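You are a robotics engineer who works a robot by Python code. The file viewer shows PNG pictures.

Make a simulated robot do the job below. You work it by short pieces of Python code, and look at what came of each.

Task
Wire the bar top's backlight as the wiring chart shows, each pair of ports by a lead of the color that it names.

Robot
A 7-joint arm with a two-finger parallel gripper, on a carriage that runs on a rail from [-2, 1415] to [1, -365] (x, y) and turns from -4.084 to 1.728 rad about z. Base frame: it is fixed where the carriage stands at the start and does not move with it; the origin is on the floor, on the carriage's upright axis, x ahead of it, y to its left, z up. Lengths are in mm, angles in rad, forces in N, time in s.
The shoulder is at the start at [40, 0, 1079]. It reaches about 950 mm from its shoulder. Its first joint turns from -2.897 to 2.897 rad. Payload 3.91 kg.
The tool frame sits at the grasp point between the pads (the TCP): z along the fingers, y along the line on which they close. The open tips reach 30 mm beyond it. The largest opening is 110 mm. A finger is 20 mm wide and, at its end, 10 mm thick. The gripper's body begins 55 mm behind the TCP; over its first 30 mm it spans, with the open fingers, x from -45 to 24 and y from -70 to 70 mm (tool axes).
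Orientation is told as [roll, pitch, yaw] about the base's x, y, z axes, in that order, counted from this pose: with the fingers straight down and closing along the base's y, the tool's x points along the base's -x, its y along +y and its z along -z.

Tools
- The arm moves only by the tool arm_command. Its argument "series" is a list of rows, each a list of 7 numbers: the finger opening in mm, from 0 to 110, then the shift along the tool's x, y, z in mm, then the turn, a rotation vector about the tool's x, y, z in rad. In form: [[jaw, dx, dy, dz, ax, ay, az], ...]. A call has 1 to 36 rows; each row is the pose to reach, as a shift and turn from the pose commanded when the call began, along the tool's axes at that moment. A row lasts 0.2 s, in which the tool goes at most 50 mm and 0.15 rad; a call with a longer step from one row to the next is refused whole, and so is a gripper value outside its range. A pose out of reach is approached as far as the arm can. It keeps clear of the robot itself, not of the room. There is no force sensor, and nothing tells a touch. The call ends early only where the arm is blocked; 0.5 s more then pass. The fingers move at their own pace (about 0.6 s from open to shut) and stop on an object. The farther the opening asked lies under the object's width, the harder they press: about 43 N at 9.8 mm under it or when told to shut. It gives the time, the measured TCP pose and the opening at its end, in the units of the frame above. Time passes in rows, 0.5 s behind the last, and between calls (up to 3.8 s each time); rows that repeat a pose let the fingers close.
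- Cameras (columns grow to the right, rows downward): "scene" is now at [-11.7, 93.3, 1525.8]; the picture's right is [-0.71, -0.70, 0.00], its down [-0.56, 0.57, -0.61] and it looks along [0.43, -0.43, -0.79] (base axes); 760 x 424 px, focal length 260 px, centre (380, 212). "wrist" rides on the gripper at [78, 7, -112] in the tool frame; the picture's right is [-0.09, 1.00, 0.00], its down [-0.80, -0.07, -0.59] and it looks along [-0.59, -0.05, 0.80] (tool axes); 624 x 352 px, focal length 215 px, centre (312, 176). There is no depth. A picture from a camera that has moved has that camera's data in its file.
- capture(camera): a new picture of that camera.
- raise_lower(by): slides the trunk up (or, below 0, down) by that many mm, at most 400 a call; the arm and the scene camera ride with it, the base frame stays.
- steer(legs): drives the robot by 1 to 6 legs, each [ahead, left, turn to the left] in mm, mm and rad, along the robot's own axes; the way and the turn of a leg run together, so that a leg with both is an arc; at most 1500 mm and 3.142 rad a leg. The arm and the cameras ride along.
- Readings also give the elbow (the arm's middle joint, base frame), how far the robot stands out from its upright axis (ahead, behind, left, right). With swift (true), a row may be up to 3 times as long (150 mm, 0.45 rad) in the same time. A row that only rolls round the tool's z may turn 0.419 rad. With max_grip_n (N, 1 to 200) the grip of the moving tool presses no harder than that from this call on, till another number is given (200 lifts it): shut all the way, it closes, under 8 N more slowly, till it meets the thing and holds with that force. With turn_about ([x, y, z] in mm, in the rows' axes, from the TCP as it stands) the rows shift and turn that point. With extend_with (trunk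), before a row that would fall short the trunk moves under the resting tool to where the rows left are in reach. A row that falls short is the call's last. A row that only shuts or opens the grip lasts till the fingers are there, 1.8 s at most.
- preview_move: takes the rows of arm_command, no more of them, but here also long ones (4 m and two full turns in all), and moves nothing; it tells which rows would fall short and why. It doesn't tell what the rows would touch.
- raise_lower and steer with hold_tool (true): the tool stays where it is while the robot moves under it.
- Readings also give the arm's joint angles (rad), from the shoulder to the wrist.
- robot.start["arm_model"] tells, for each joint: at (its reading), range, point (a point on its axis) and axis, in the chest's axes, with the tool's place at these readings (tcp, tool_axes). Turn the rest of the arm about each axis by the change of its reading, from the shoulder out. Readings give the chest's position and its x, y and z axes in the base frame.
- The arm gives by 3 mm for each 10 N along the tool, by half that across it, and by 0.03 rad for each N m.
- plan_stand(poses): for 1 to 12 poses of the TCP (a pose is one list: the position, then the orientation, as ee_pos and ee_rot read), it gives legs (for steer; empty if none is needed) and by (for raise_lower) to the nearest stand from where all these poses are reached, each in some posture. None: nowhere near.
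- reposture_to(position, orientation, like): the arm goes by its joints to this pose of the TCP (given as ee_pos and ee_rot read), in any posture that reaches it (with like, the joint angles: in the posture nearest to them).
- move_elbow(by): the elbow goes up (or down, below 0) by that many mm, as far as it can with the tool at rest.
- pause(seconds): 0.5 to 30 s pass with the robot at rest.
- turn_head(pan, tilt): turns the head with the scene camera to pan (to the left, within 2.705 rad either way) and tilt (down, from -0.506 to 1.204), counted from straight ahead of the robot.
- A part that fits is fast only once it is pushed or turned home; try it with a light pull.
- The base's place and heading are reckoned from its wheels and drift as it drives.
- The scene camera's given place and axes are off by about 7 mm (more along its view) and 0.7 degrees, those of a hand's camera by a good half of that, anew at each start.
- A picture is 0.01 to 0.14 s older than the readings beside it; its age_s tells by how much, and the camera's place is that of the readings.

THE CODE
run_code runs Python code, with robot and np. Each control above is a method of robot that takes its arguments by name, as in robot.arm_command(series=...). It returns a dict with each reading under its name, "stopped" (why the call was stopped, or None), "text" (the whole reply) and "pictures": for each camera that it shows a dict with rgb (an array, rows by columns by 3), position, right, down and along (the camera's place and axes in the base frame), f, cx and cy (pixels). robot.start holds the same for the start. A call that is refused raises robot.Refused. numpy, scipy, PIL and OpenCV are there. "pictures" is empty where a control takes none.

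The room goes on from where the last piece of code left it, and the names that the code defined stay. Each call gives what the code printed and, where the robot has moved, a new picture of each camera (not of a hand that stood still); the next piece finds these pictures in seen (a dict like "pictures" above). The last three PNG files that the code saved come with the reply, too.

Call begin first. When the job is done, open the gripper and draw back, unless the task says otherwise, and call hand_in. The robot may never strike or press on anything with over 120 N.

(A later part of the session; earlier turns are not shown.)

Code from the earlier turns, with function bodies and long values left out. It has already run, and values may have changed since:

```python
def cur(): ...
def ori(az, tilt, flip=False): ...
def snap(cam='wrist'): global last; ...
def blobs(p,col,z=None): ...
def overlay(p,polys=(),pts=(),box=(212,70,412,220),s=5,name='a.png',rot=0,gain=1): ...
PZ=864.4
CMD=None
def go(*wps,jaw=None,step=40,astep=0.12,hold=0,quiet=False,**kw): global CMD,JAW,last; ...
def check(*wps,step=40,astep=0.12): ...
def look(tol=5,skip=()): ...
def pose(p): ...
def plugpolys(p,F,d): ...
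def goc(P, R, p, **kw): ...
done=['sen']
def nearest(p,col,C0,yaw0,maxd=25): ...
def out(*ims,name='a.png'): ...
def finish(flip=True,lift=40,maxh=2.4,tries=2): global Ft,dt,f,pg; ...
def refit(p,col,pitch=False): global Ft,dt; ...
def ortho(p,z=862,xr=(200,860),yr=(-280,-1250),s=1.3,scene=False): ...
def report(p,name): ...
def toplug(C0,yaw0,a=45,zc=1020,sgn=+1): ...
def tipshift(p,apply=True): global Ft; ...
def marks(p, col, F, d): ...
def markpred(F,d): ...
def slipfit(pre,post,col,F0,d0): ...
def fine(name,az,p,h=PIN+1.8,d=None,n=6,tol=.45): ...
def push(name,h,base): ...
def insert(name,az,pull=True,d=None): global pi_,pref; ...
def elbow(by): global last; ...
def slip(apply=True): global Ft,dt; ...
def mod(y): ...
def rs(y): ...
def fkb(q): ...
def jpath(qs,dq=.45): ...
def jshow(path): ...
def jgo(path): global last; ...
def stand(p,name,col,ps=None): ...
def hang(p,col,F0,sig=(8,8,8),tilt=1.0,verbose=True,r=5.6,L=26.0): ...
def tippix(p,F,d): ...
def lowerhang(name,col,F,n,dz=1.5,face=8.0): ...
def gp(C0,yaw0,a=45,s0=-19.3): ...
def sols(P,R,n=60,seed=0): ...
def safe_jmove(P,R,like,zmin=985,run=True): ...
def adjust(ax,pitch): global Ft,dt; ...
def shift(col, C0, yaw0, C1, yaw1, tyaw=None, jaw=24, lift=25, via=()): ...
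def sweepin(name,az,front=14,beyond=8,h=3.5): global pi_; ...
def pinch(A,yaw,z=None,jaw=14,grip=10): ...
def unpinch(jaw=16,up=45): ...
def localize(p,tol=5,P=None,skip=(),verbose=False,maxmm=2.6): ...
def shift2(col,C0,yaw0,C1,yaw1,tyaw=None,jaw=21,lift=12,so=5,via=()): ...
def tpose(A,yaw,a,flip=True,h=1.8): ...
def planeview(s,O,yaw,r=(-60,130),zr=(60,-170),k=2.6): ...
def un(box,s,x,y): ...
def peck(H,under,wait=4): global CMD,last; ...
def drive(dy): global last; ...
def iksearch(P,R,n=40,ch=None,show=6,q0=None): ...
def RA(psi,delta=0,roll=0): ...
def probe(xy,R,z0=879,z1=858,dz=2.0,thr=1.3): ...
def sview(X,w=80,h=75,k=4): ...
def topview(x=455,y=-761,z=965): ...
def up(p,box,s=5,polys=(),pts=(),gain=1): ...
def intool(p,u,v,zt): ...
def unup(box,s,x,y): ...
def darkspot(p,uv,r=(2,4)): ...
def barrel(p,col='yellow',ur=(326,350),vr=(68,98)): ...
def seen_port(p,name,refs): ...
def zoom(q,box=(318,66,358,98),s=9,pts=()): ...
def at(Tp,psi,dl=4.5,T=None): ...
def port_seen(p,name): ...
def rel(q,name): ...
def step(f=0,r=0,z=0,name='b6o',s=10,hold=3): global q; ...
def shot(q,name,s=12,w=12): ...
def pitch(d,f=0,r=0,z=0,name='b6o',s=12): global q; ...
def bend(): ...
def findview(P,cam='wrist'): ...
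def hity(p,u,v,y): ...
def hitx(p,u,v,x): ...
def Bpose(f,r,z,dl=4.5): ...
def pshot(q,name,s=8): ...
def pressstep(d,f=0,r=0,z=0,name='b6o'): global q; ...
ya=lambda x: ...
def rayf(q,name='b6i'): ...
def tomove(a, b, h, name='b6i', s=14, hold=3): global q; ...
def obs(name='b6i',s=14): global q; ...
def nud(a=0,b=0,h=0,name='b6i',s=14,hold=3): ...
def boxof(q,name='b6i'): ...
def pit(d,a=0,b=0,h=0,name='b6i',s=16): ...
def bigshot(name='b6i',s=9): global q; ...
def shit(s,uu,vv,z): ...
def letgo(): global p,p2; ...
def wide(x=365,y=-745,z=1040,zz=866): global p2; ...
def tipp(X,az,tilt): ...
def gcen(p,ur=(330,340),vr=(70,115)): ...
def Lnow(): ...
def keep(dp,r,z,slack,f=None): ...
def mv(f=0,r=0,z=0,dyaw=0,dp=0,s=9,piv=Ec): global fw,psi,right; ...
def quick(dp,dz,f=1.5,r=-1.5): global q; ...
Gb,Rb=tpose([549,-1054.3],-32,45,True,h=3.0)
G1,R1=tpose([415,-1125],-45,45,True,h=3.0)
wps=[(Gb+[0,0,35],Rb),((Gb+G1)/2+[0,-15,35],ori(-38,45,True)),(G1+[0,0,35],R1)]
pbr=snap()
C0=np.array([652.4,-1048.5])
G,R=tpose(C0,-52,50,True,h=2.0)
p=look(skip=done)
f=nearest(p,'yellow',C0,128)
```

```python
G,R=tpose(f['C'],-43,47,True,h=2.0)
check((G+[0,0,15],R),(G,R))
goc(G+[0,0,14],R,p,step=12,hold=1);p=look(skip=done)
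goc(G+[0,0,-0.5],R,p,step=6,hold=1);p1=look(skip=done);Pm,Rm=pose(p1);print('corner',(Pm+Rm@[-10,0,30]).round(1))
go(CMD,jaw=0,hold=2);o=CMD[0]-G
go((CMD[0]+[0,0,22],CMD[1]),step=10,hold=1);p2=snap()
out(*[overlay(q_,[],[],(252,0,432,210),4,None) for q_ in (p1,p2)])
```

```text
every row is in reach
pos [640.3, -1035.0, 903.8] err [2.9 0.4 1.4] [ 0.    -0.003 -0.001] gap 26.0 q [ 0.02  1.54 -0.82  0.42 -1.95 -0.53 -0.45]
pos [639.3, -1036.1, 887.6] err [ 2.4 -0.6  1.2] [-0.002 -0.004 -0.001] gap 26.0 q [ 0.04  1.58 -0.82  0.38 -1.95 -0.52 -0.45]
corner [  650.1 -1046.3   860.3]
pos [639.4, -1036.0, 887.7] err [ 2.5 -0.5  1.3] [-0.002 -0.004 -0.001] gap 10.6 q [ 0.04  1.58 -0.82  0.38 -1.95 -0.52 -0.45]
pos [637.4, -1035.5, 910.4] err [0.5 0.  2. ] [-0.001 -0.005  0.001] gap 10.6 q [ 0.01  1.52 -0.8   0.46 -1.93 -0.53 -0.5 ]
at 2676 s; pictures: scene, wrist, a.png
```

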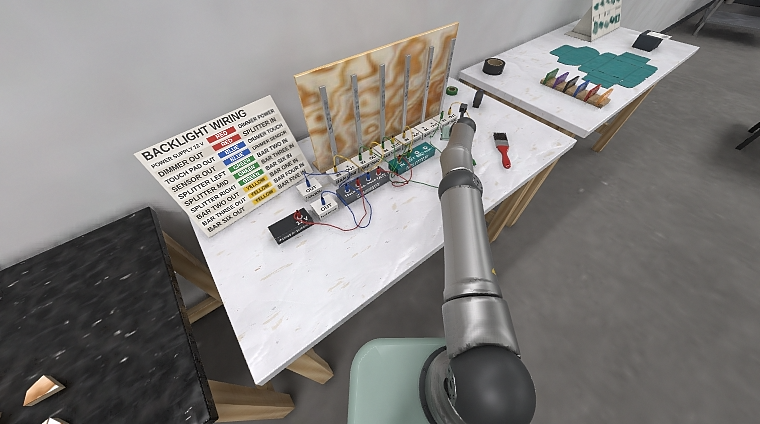

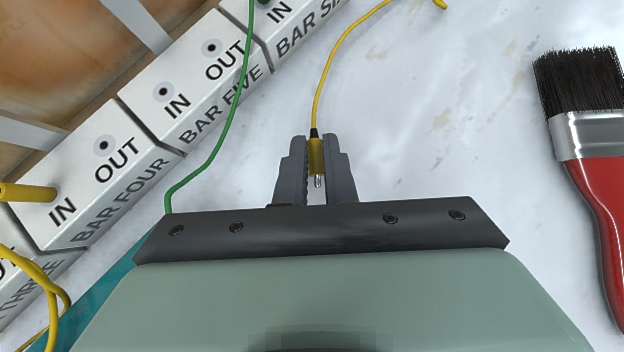

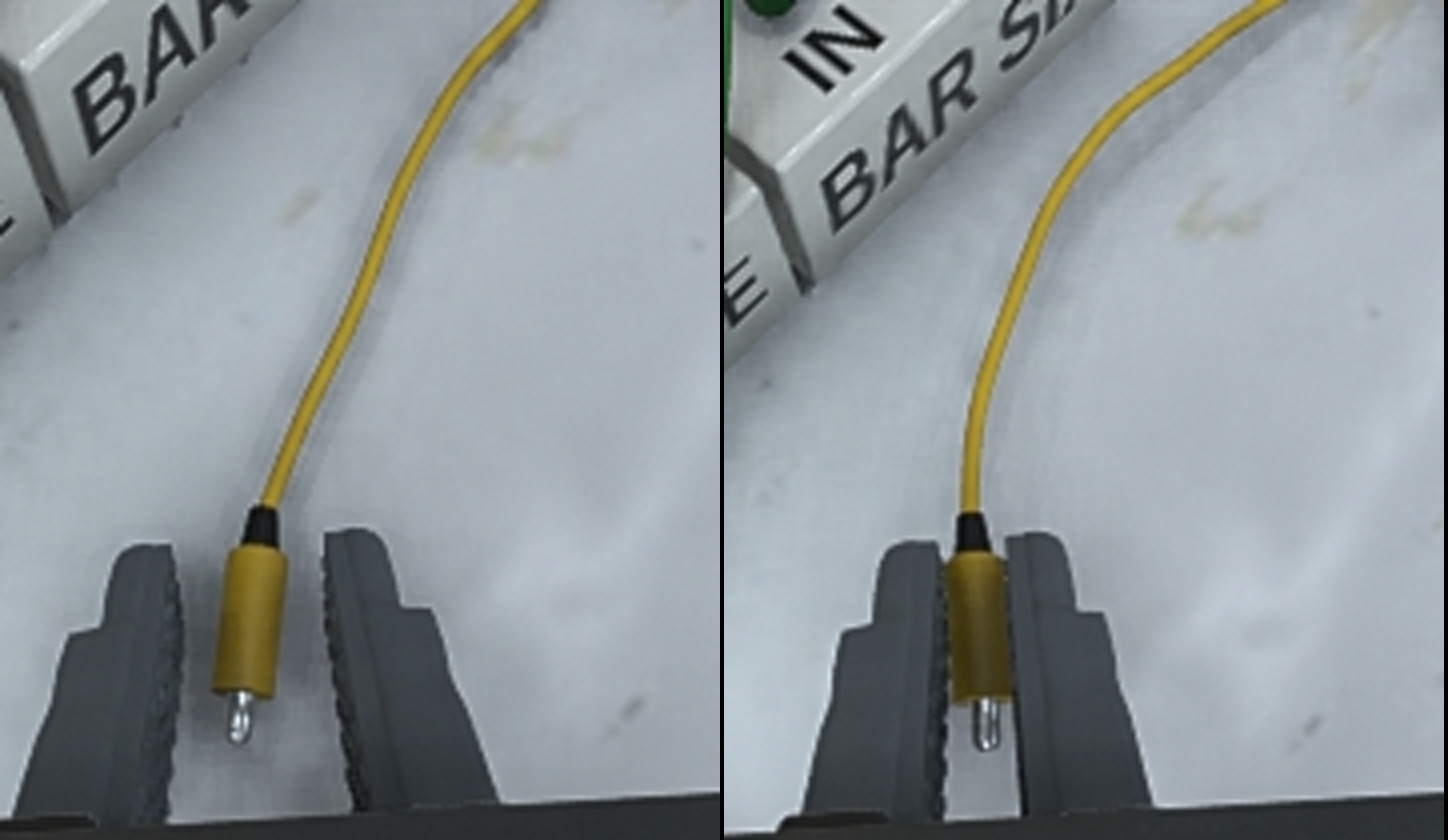

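```python
G1,R1=tpose([585,-985],-43,47,True,h=50)
go((CMD[0]+[-10,0,25],CMD[1]),(G1,R1),step=12,hold=2);p1=snap()
G2,R2=tpose([560,-950],-43,47,True,h=50)
go((G2,R2),step=8,hold=2);p2=snap()
out(*[overlay(q_,[],[],(212,0,432,170),3.5,None) for q_ in (p1,p2)])
```

```text
pos [575.9, -974.6, 937.9] err [2.  0.1 1.6] [-0.    -0.006 -0.004] gap 10.6 q [-0.03  1.09 -0.38  1.23 -1.53 -0.27 -1.39]
pos [549.7, -941.0, 936.4] err [ 0.8 -1.3  0.1] [ 0.002 -0.006 -0.002] gap 10.6 q [-0.09  1.   -0.42  1.44 -1.14 -0.3  -1.78]
at 2681 s; pictures: scene, wrist, a.png
```

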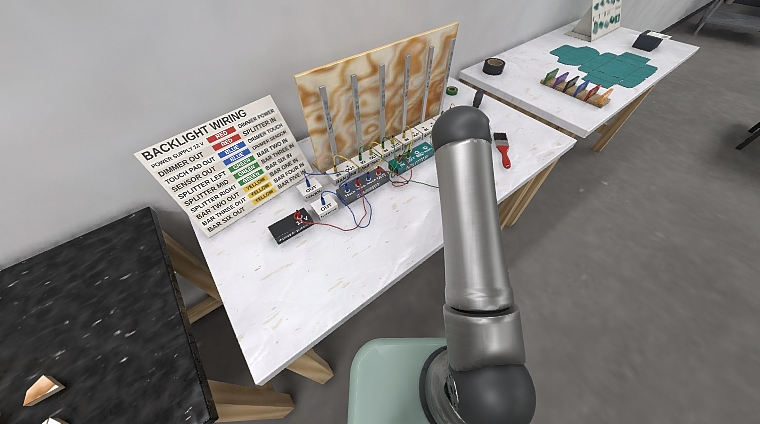

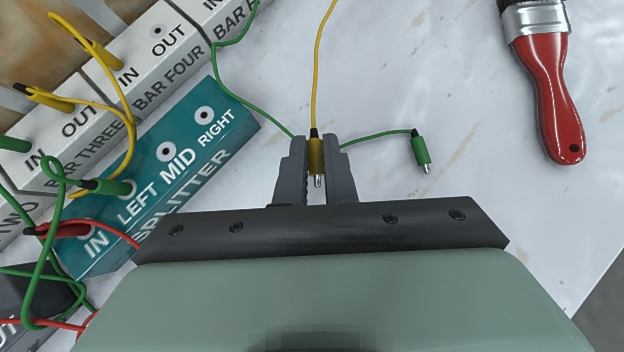

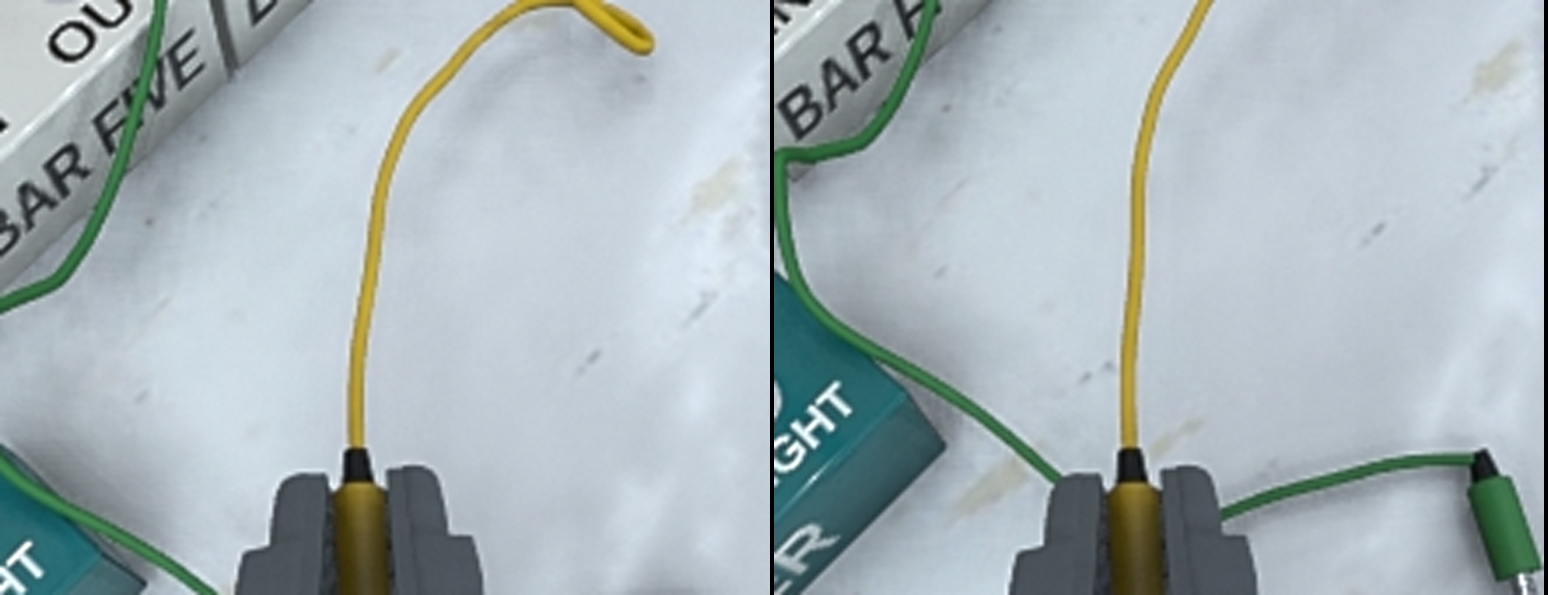

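```python
G2,R2=tpose([560,-950],-43,72,True,h=70)
check((G2,R2))
go((G2,R2),step=10,hold=2);p2=snap()
out(overlay(p2,[],[],(212,0,432,170),5,None))
```

```text
every row is in reach
pos [542.9, -932.9, 948.8] err [ 1.5 -0.3  1.5] [ 0.002 -0.006 -0.001] gap 10.6 q [-0.35  1.18 -0.77  1.64 -0.17 -0.83 -2.32]
at 2682 s; pictures: scene, wrist, a.png
```

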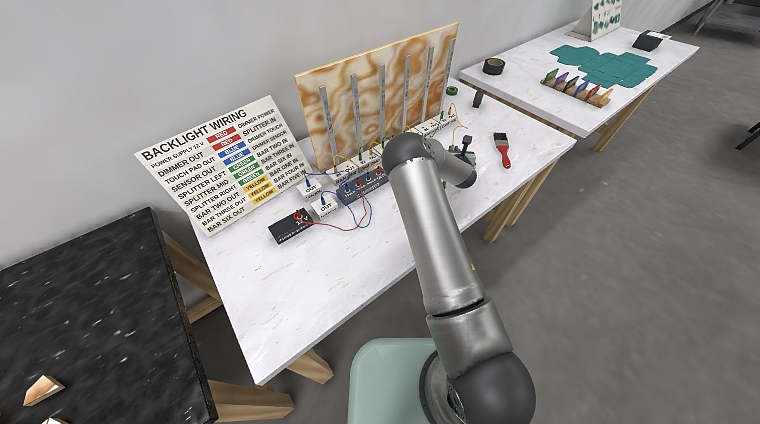

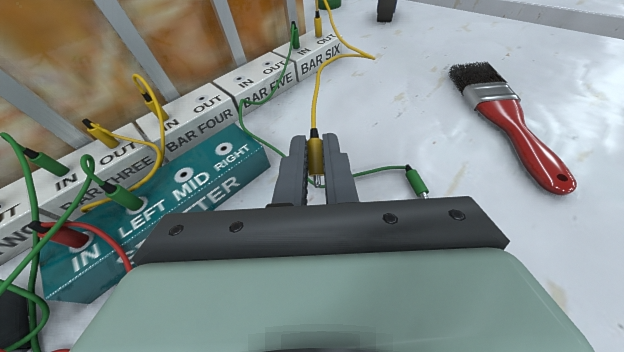

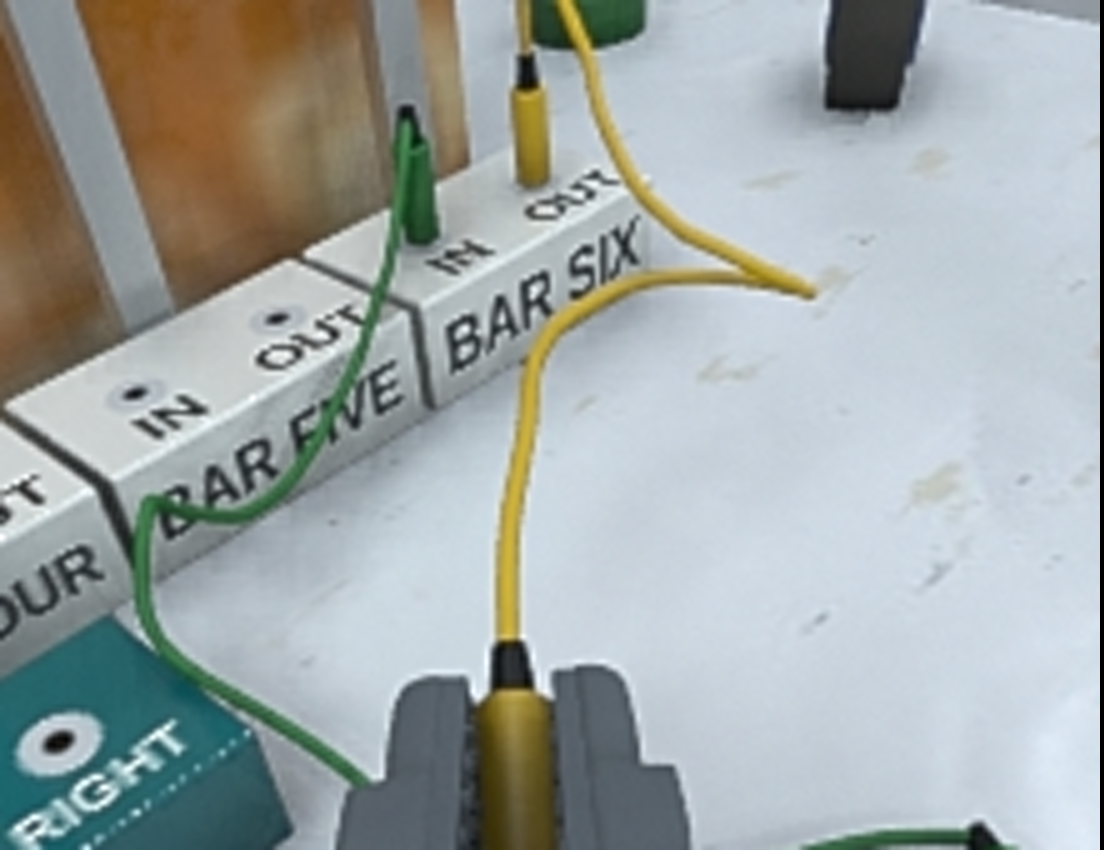

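```python
G2,R2=tpose([560,-950],-43,47,True,h=50);G3,R3=tpose([538,-925],-50,47,True,h=2.3)
check((G2,R2),(G3+[0,0,25],R3),(G3,R3))
go((G2,R2),(G3+[0,0,25],R3),step=10,hold=1)
p=look(skip=done);goc(G3,R3,p,step=8,hold=3);last=robot.pause(seconds=3)
go(CMD,jaw=14,hold=1,quiet=True);go(CMD,jaw=24,hold=1,quiet=True);p1=snap()
go((CMD[0]+[0,0,60],CMD[1]),step=20,hold=2);p=look(skip=done)
print([(b[0].tolist(),b[1],b[2]) for b in blobs(p,'yellow',PZ) if b[0][0]<700])
out(*[overlay(q_,[],[],(232,0,412,210),4,None) for q_ in (p1,p)])
```

```text
every row is in reach
pos [529.2, -913.6, 914.1] err [ 0.9 -0.2  0.5] [ 0.002 -0.008  0.004] gap 10.6 q [-0.25  1.03 -0.57  1.58 -0.78 -0.32 -1.93]
pos [528.4, -912.6, 888.2] err [1.4 0.6 0.3] [ 0.004 -0.007  0.001] gap 10.6 q [-0.26  1.09 -0.59  1.57 -0.73 -0.34 -1.94]
pos [527.9, -912.4, 949.3] err [0.9 0.8 1.4] [ 0.004 -0.007  0.001] gap 23.5 q [-0.21  0.93 -0.51  1.6  -0.9  -0.25 -1.89]
[([553.0, -942.1], -48.7, array([11., 28.]))]
at 2692 s; pictures: scene, wrist, a.png
```

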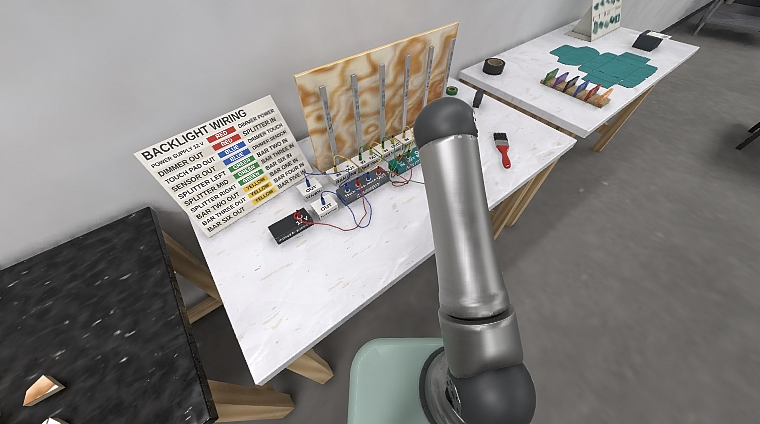

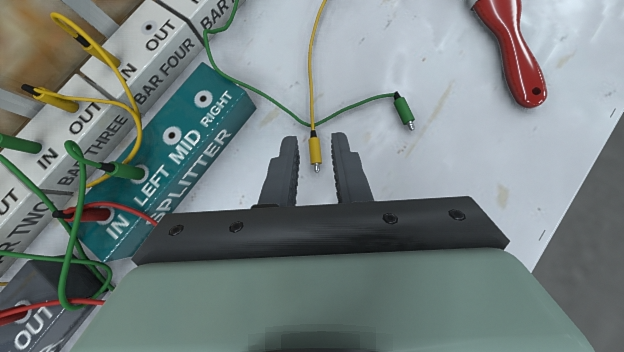

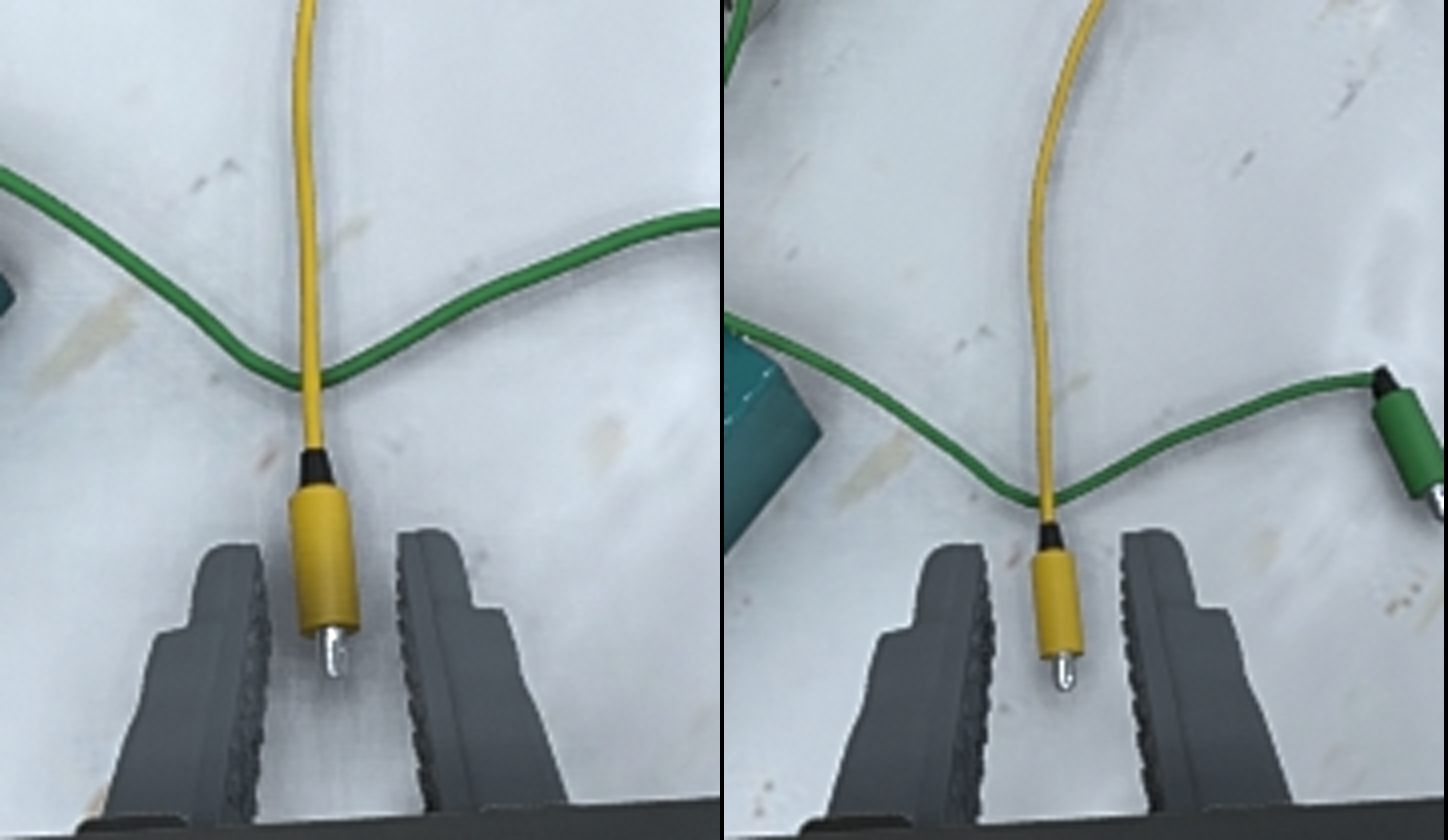

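```python
f=nearest(p,'yellow',[553,-942],131)
G,R=tpose(f['C'],f['yaw']-180,47,True,h=2.0)
goc(G+[0,0,12],R,p,step=15,quiet=True);goc(G+[0,0,-.5],R,p,step=6,hold=1);go(CMD,jaw=0,hold=2)
G2,R2=tpose([550,-940],-47,72,True,h=70)
go((G+[0,0,45],R),(G2,R2),step=10,hold=1,quiet=True)
ims=[]
for xy in ([535,-925],[522,-912]):
    G2,R2=tpose(xy,-47,72,True,h=70);go((G2,R2),step=6,hold=2);p2=snap();ims.append(overlay(p2,[],[],(272,0,402,150),5,None))
out(*ims)
```

```text
plug yellow [ 552.9 -940.6  864.4  132.     0. ] rms 0.14 n 71
pos [543.7, -929.4, 888.3] err [1.6 0.2 1.9] [ 0.002 -0.009 -0.004] gap 23.5 q [-0.2   1.11 -0.54  1.47 -0.82 -0.32 -1.91]
pos [543.9, -927.7, 888.8] err [1.8 1.9 2.4] [ 0.001 -0.009 -0.005] gap 10.5 q [-0.2   1.11 -0.54  1.48 -0.82 -0.32 -1.91]
pos [519.6, -907.1, 948.7] err [ 2.  -0.7  1.4] [ 0.004 -0.002 -0.004] gap 10.4 q [-0.49  1.21 -0.88  1.77 -0.08 -0.84 -2.25]
pos [506.6, -894.0, 947.1] err [ 2.  -0.6 -0.2] [-0.001 -0.008 -0.005] gap 10.4 q [-0.51  1.2  -0.89  1.84 -0.06 -0.89 -2.26]
at 2700 s; pictures: scene, wrist, a.png
```

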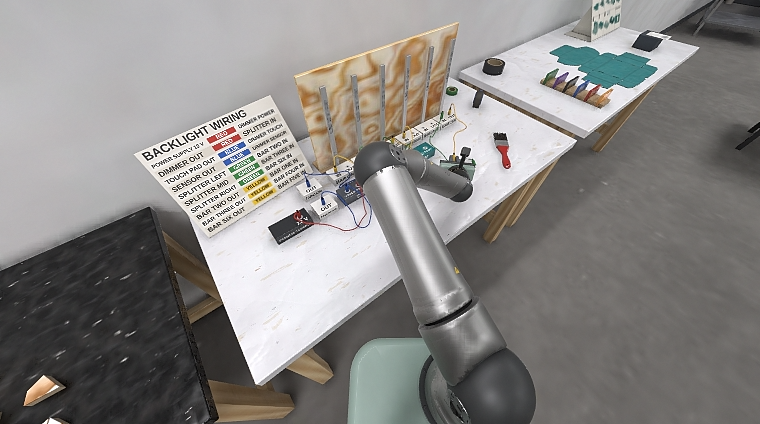

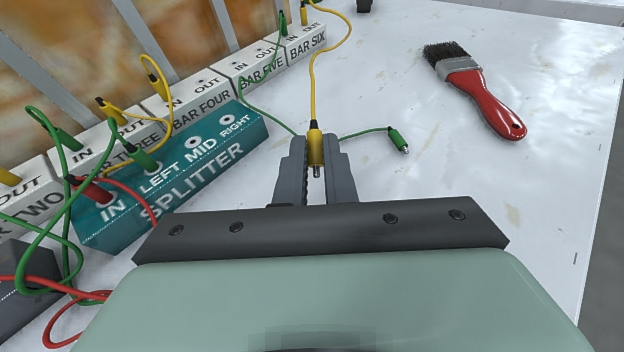

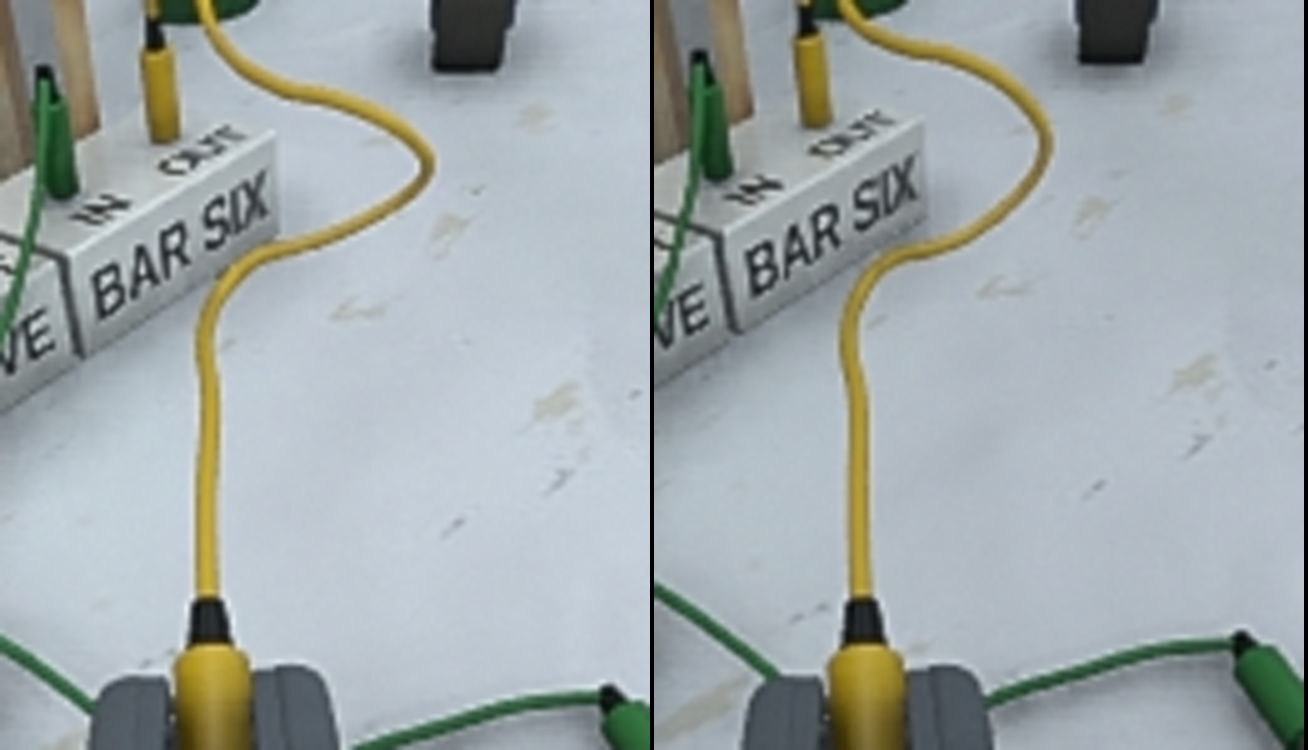

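```python
ims=[]
for xy in ([505,-895],[490,-880]):
    G2,R2=tpose(xy,-47,76,True,h=75);go((G2,R2),step=6,hold=2);p2=snap();ims.append(overlay(p2,[],[],(272,0,402,190),4.5,None))
ims.append(sview(np.array([690,-1130,920.]),40,40,10))
out(*ims)
```

```text
pos [488.2, -874.4, 949.8] err [ 1.4  1.1 -0.7] [ 0.003 -0.009 -0.003] gap 10.4 q [-0.56  1.22 -0.9   1.94  0.04 -1.01 -2.28]
pos [472.8, -861.7, 949.8] err [ 1.  -1.2 -0.7] [ 0.003 -0.009 -0.003] gap 10.4 q [-0.58  1.21 -0.9   2.01  0.04 -1.06 -2.29]
at 2703 s; pictures: scene, wrist, a.png
```

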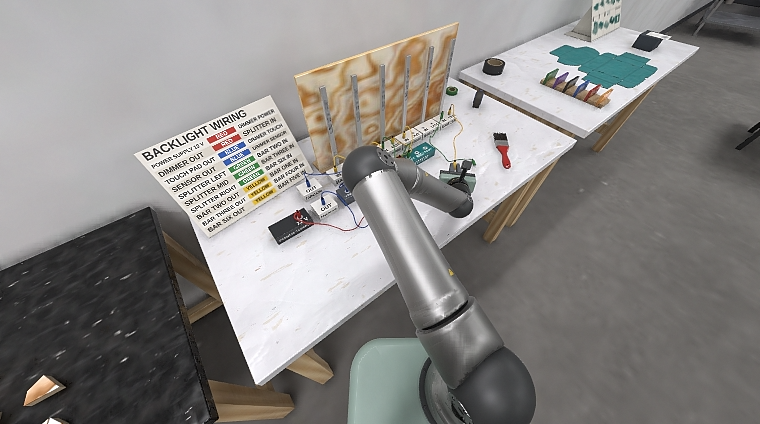

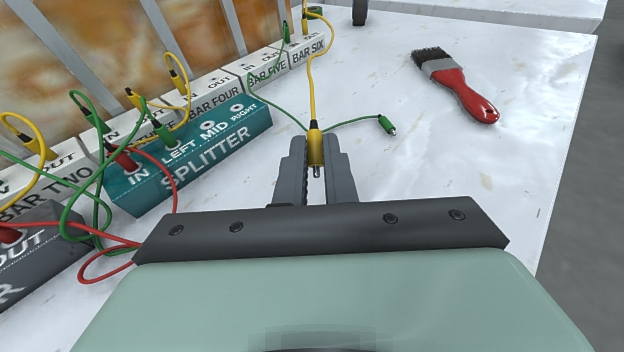

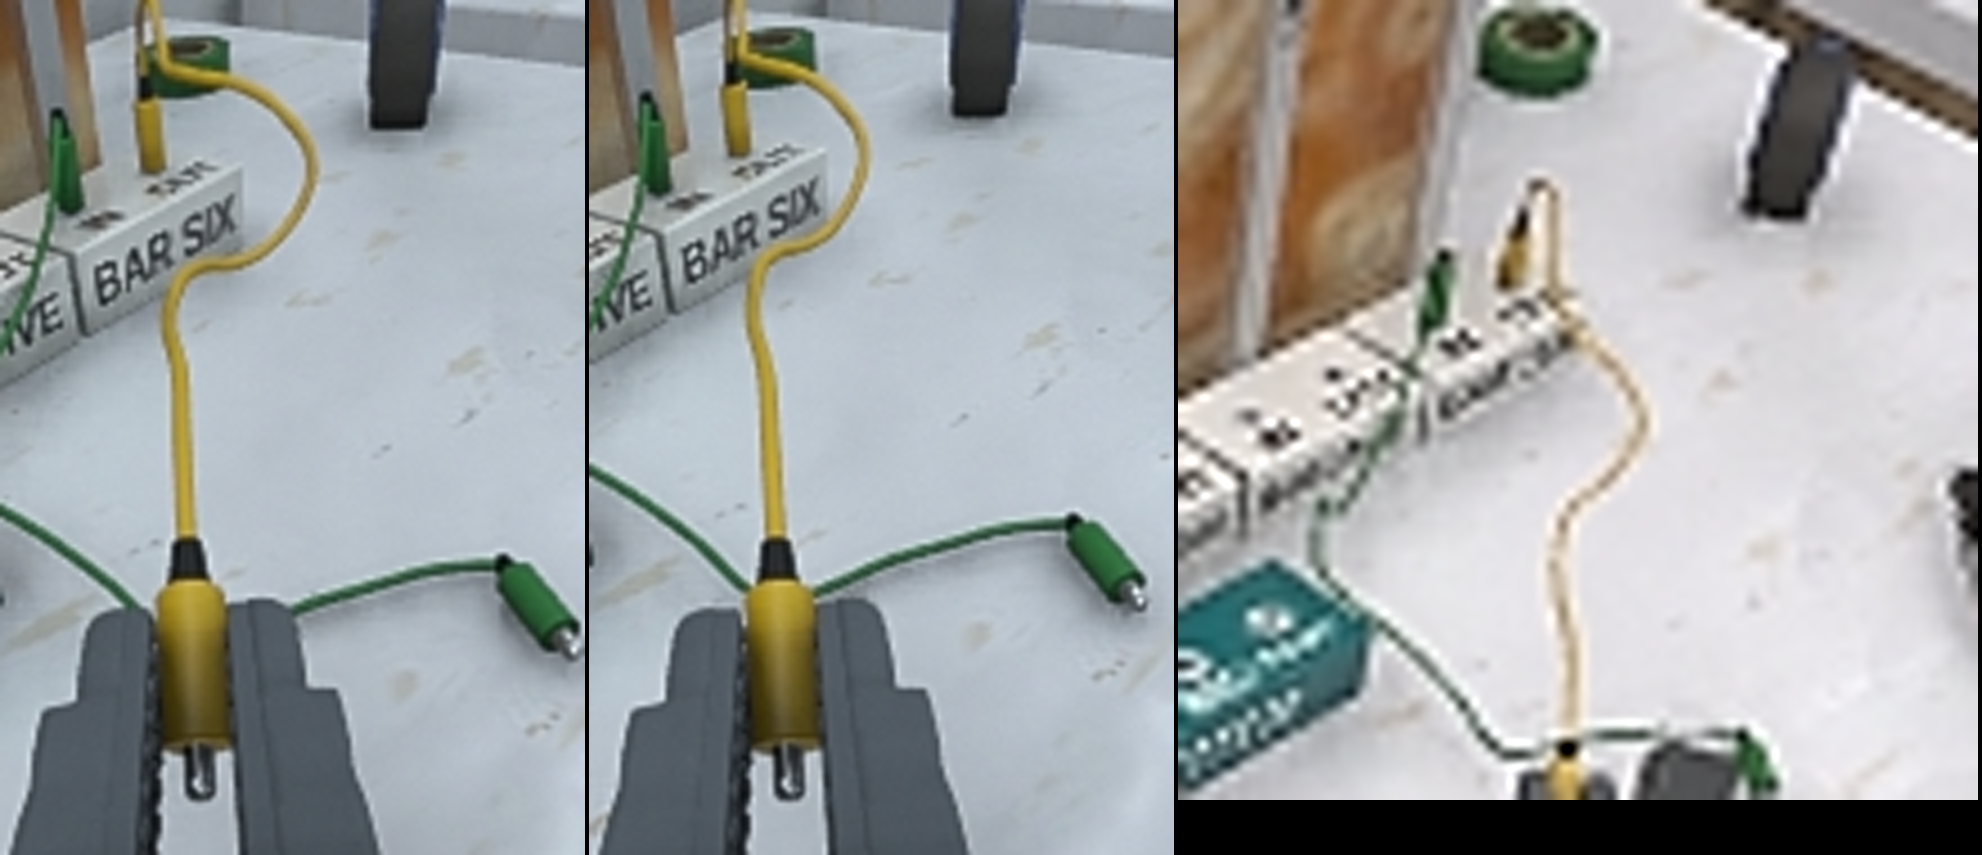

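```python
ims=[]
G2,R2=tpose([468,-858],-47,76,True,h=75);go((G2,R2),step=6,hold=2);last=robot.pause(seconds=6)
ims.append(sview(np.array([680,-1120,920.]),40,42,10))
G3,R3=tpose([528,-915],-50,47,True,h=3.5)
G2,R2=tpose([520,-910],-47,72,True,h=70)
go((G2,R2),(G3+[0,0,45],R3),(G3+[0,0,15],R3),step=10,hold=1)
p=look(skip=done);ims.append(overlay(p,[],[],(262,40,372,210),5,None))
out(*ims)
```

```text
pos [451.8, -839.3, 951.4] err [ 2.  -0.8  0.9] [ 0.004 -0.008 -0.004] gap 10.4 q [-0.61  1.19 -0.9   2.11  0.06 -1.12 -2.29]
pos [520.5, -903.5, 905.9] err [ 2.2 -0.1  1.1] [-0.004 -0.006 -0.003] gap 10.4 q [-0.3   1.04 -0.63  1.64 -0.71 -0.37 -1.95]
at 2714 s; pictures: scene, wrist, a.png
```

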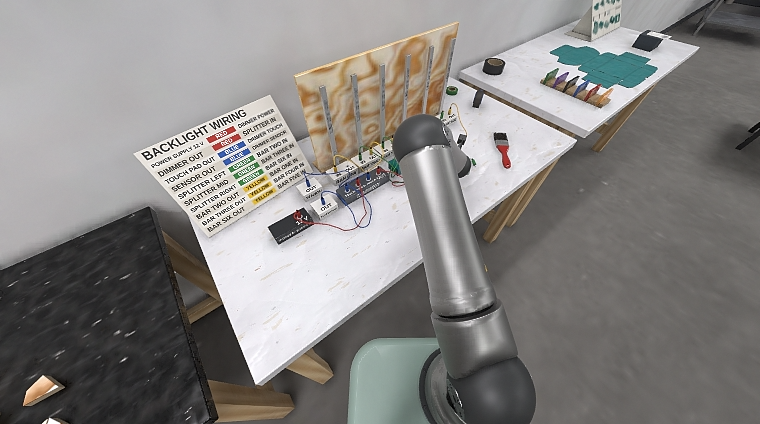

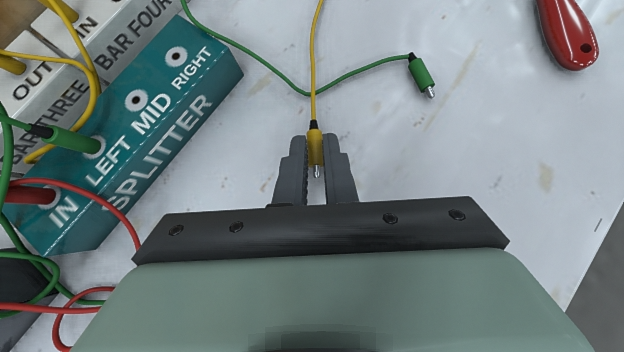

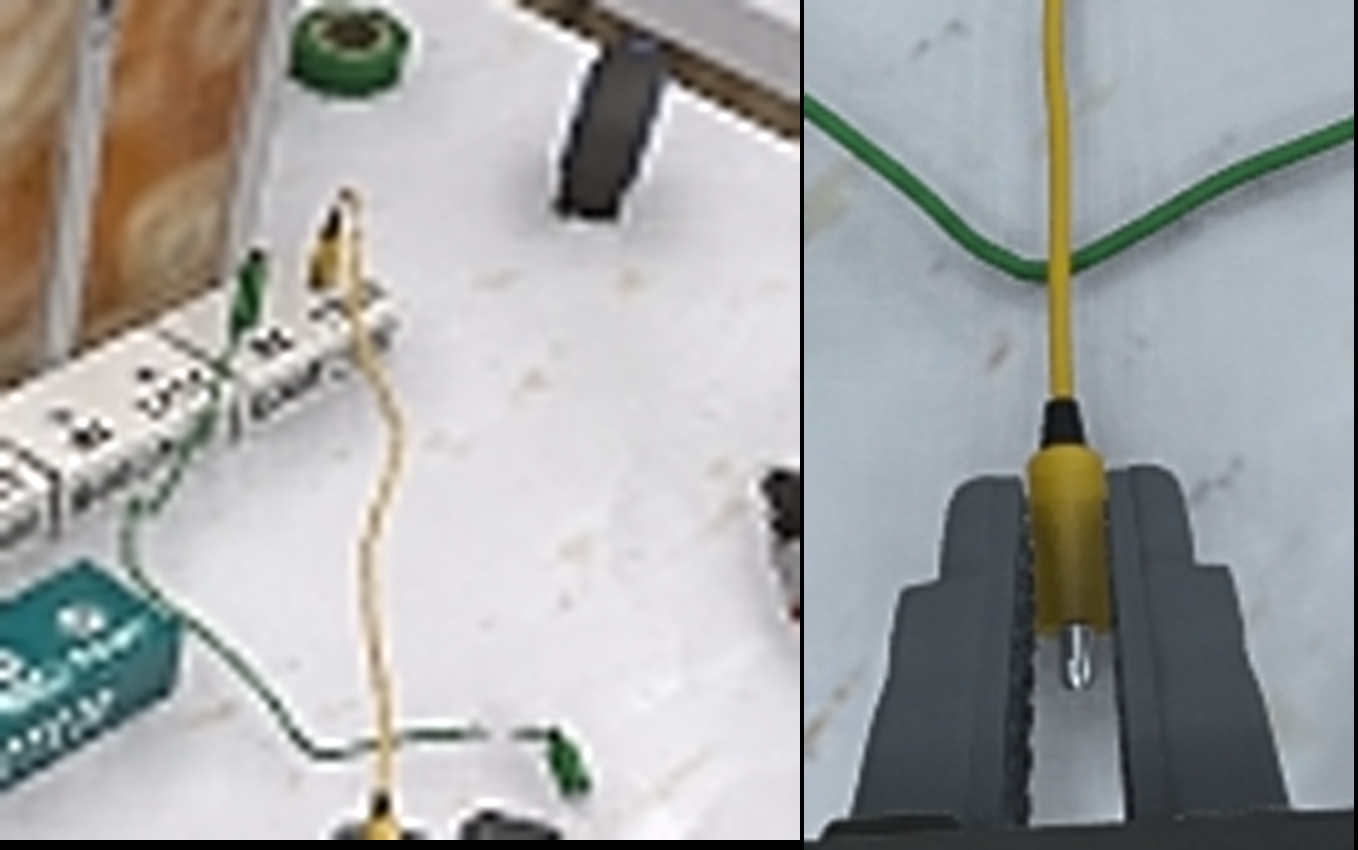

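```python
goc(G3,R3,p,step=6,hold=3);last=robot.pause(seconds=2)
go(CMD,jaw=14,hold=1,quiet=True);go(CMD,jaw=24,hold=1,quiet=True);p1=snap()
go((CMD[0]+[0,0,60],CMD[1]),step=20,hold=2);p=look(skip=done)
print([(b[0].tolist(),b[1],b[2]) for b in blobs(p,'yellow',PZ) if b[0][0]<700])
out(*[overlay(q_,[],[],(232,0,412,210),4,None) for q_ in (p1,p)])
```

```text
pos [519.0, -903.6, 889.4] err [2.9 0.4 1.1] [-0.003 -0.005 -0.007] gap 10.4 q [-0.3   1.08 -0.64  1.63 -0.7  -0.38 -1.95]
pos [516.9, -903.4, 950.1] err [0.8 0.6 1.8] [-0.003 -0.005 -0.007] gap 23.5 q [-0.26  0.93 -0.57  1.66 -0.86 -0.3  -1.9 ]
[([532.5, -921.4], -46.7, array([11., 28.]))]
at 2720 s; pictures: scene, wrist, a.png
```

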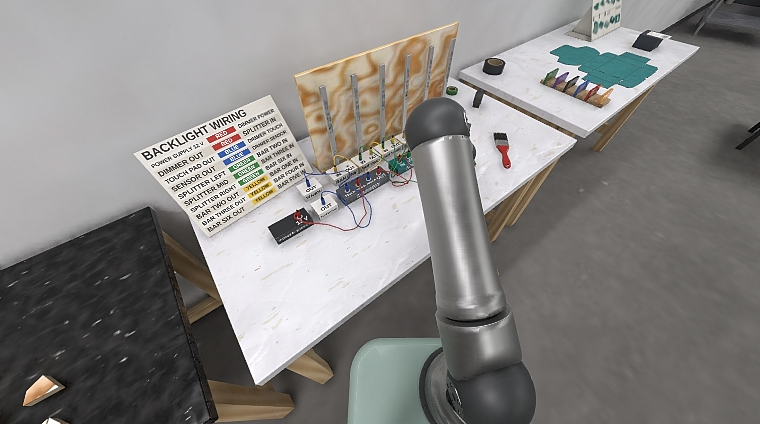

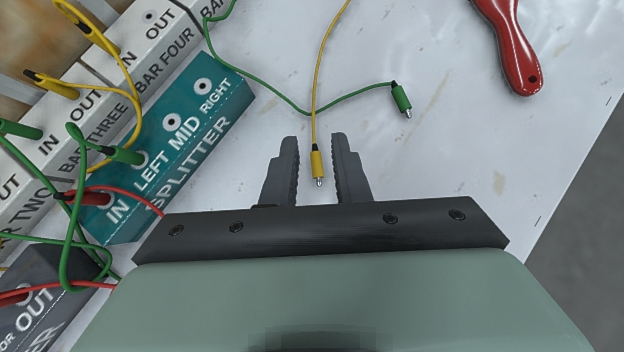

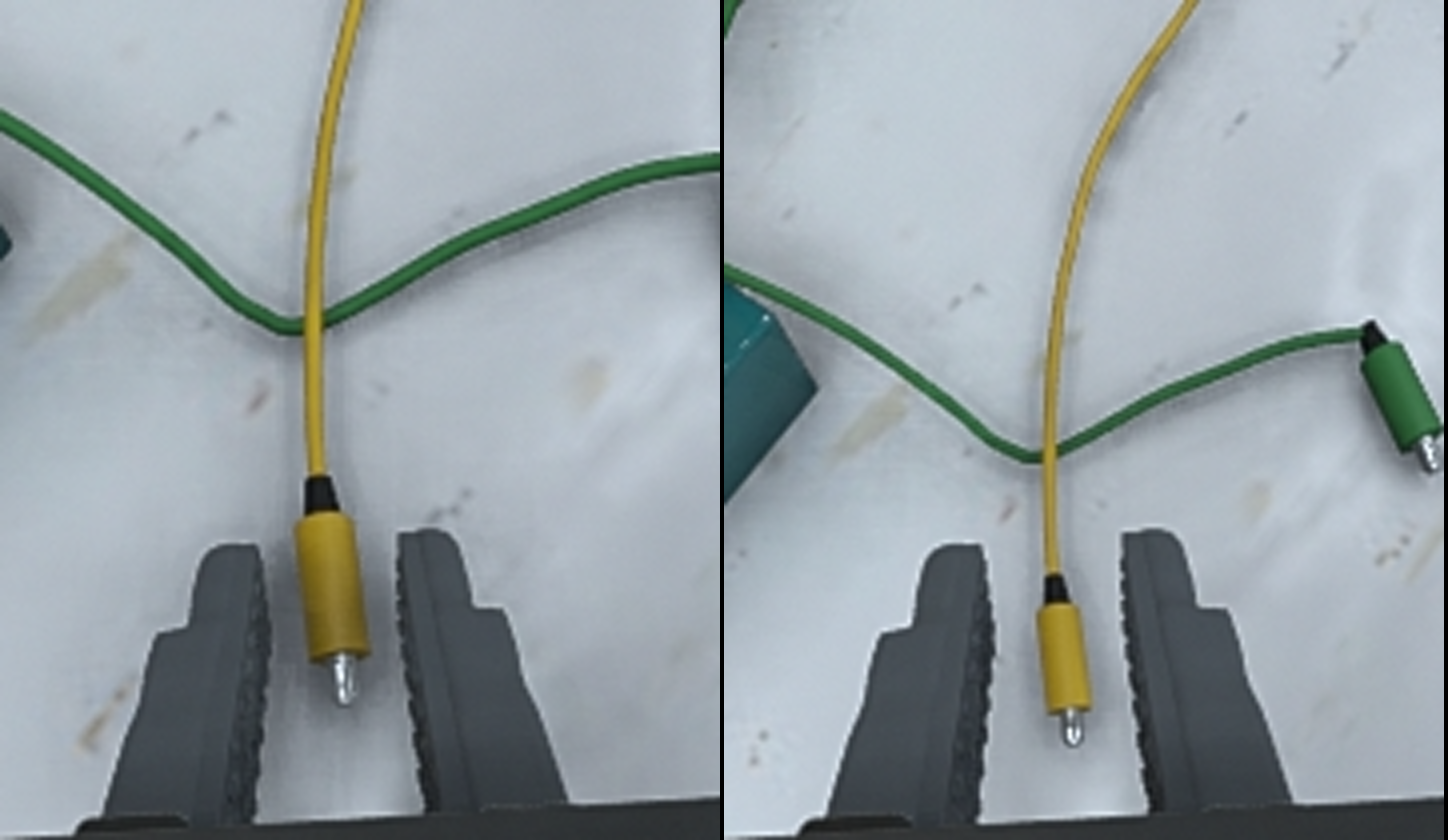

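```python
G,R=tpose([505,-1031],-32,47,True,h=2.0)
go((G+[0,0,62],R),(G+[0,0,40],R),jaw=26,step=25,hold=2)
p=look(skip=done);f=nearest(p,'green',[505,-1031],148)
G,R=tpose(f['C'],f['yaw']-180,47,True,h=2.0)
goc(G+[0,0,12],R,p,step=15,quiet=True);goc(G+[0,0,-.5],R,p,step=6,hold=1);go(CMD,jaw=0,hold=2);p1=snap()
G2,R2=tpose([470,-1030],-22,50,True,h=22);G3,R3=tpose([425,-1025],-15,55,True,h=25)
go((G+[0,0,15],R),(G2,R2),(G3,R3),step=8,hold=2);p2=snap()
out(overlay(p1,[],[],(262,40,372,210),4,None),overlay(p2,[],[],(112,0,432,210),3.3,None))
```

```text
pos [493.9, -1023.7, 929.9] err [ 1.7 -0.7  1.6] [ 0.003 -0.006  0.002] gap 25.9 q [ 0.16  1.1  -0.39  1.24 -1.48 -0.56 -1.7 ]
plug green [  503.3 -1030.1   864.4   146.5     0. ] rms 0.13 n 80
pos [491.2, -1021.0, 887.6] err [ 1.8 -0.2  0.9] [ 0.001 -0.009 -0.005] gap 26.0 q [ 0.16  1.16 -0.36  1.24 -1.35 -0.51 -1.82]
pos [490.9, -1021.0, 887.6] err [ 1.5 -0.2  0.9] [ 0.    -0.011 -0.005] gap 10.5 q [ 0.16  1.16 -0.36  1.25 -1.35 -0.51 -1.83]
pos [408.5, -1021.1, 910.4] err [ 1.7 -1.   1.5] [ 0.001 -0.005 -0.001] gap 10.5 q [ 0.37  1.11 -0.33  1.33 -1.39 -0.92 -2.18]
at 2728 s; pictures: scene, wrist, a.png
```

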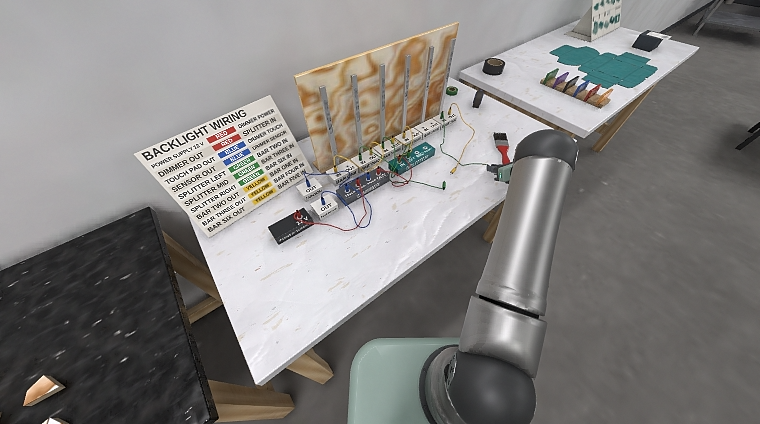

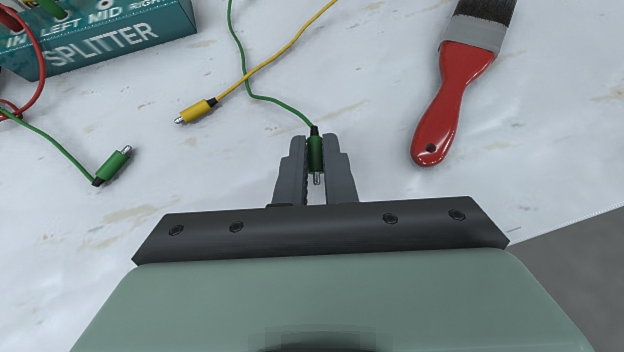

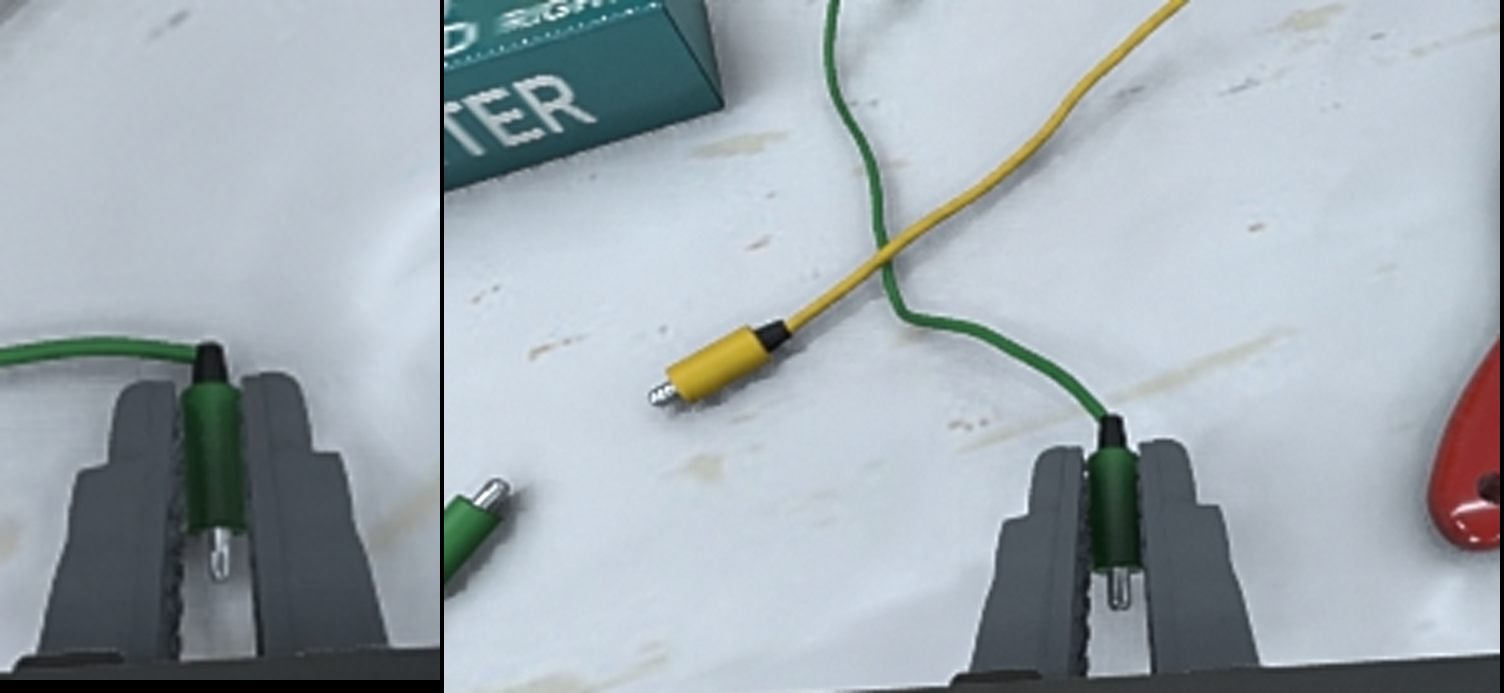

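```python
G3,R3=tpose([392,-1025],-15,55,True,h=25);go((G3,R3),step=6,hold=2);last=robot.pause(seconds=3)
ims=[sview(np.array([620,-1040,890.]),50,42,9)]
G4,R4=tpose([425,-1035],-18,47,True,h=2.5)
go((G4+[0,0,15],R4),step=8,hold=1,quiet=True);o=CMD[0]-cur()[0];go((G4+o,R4),step=6,hold=2)
go(CMD,jaw=14,hold=1,quiet=True);go(CMD,jaw=24,hold=1,quiet=True)
go((CMD[0]+[0,0,60],CMD[1]),(np.array([480,-960,1010.]),ori(-35,55,True)),step=20,hold=2);p=look(skip=done)
ims.append(ortho(p,PZ,(370,800),(-800,-1200),1.8));out(*ims)
```

```text
pos [375.7, -1019.6, 909.2] err [1.9 0.5 0.3] [ 0.001 -0.005 -0.001] gap 10.5 q [ 0.41  1.1  -0.34  1.39 -1.39 -0.97 -2.23]
pos [407.8, -1032.6, 887.5] err [ 1.6 -0.8 -1.2] [ 0.006 -0.005 -0.007] gap 10.5 q [ 0.32  1.16 -0.39  1.25 -1.5  -0.84 -1.98]
pos [480.3, -960.1, 1009.5] err [ 0.3 -0.1 -0.5] [ 0.002 -0.002 -0.001] gap 23.4 q [ 0.08  0.82 -0.37  1.62 -1.06 -0.53 -2.13]
at 2742 s; pictures: scene, wrist, a.png
```

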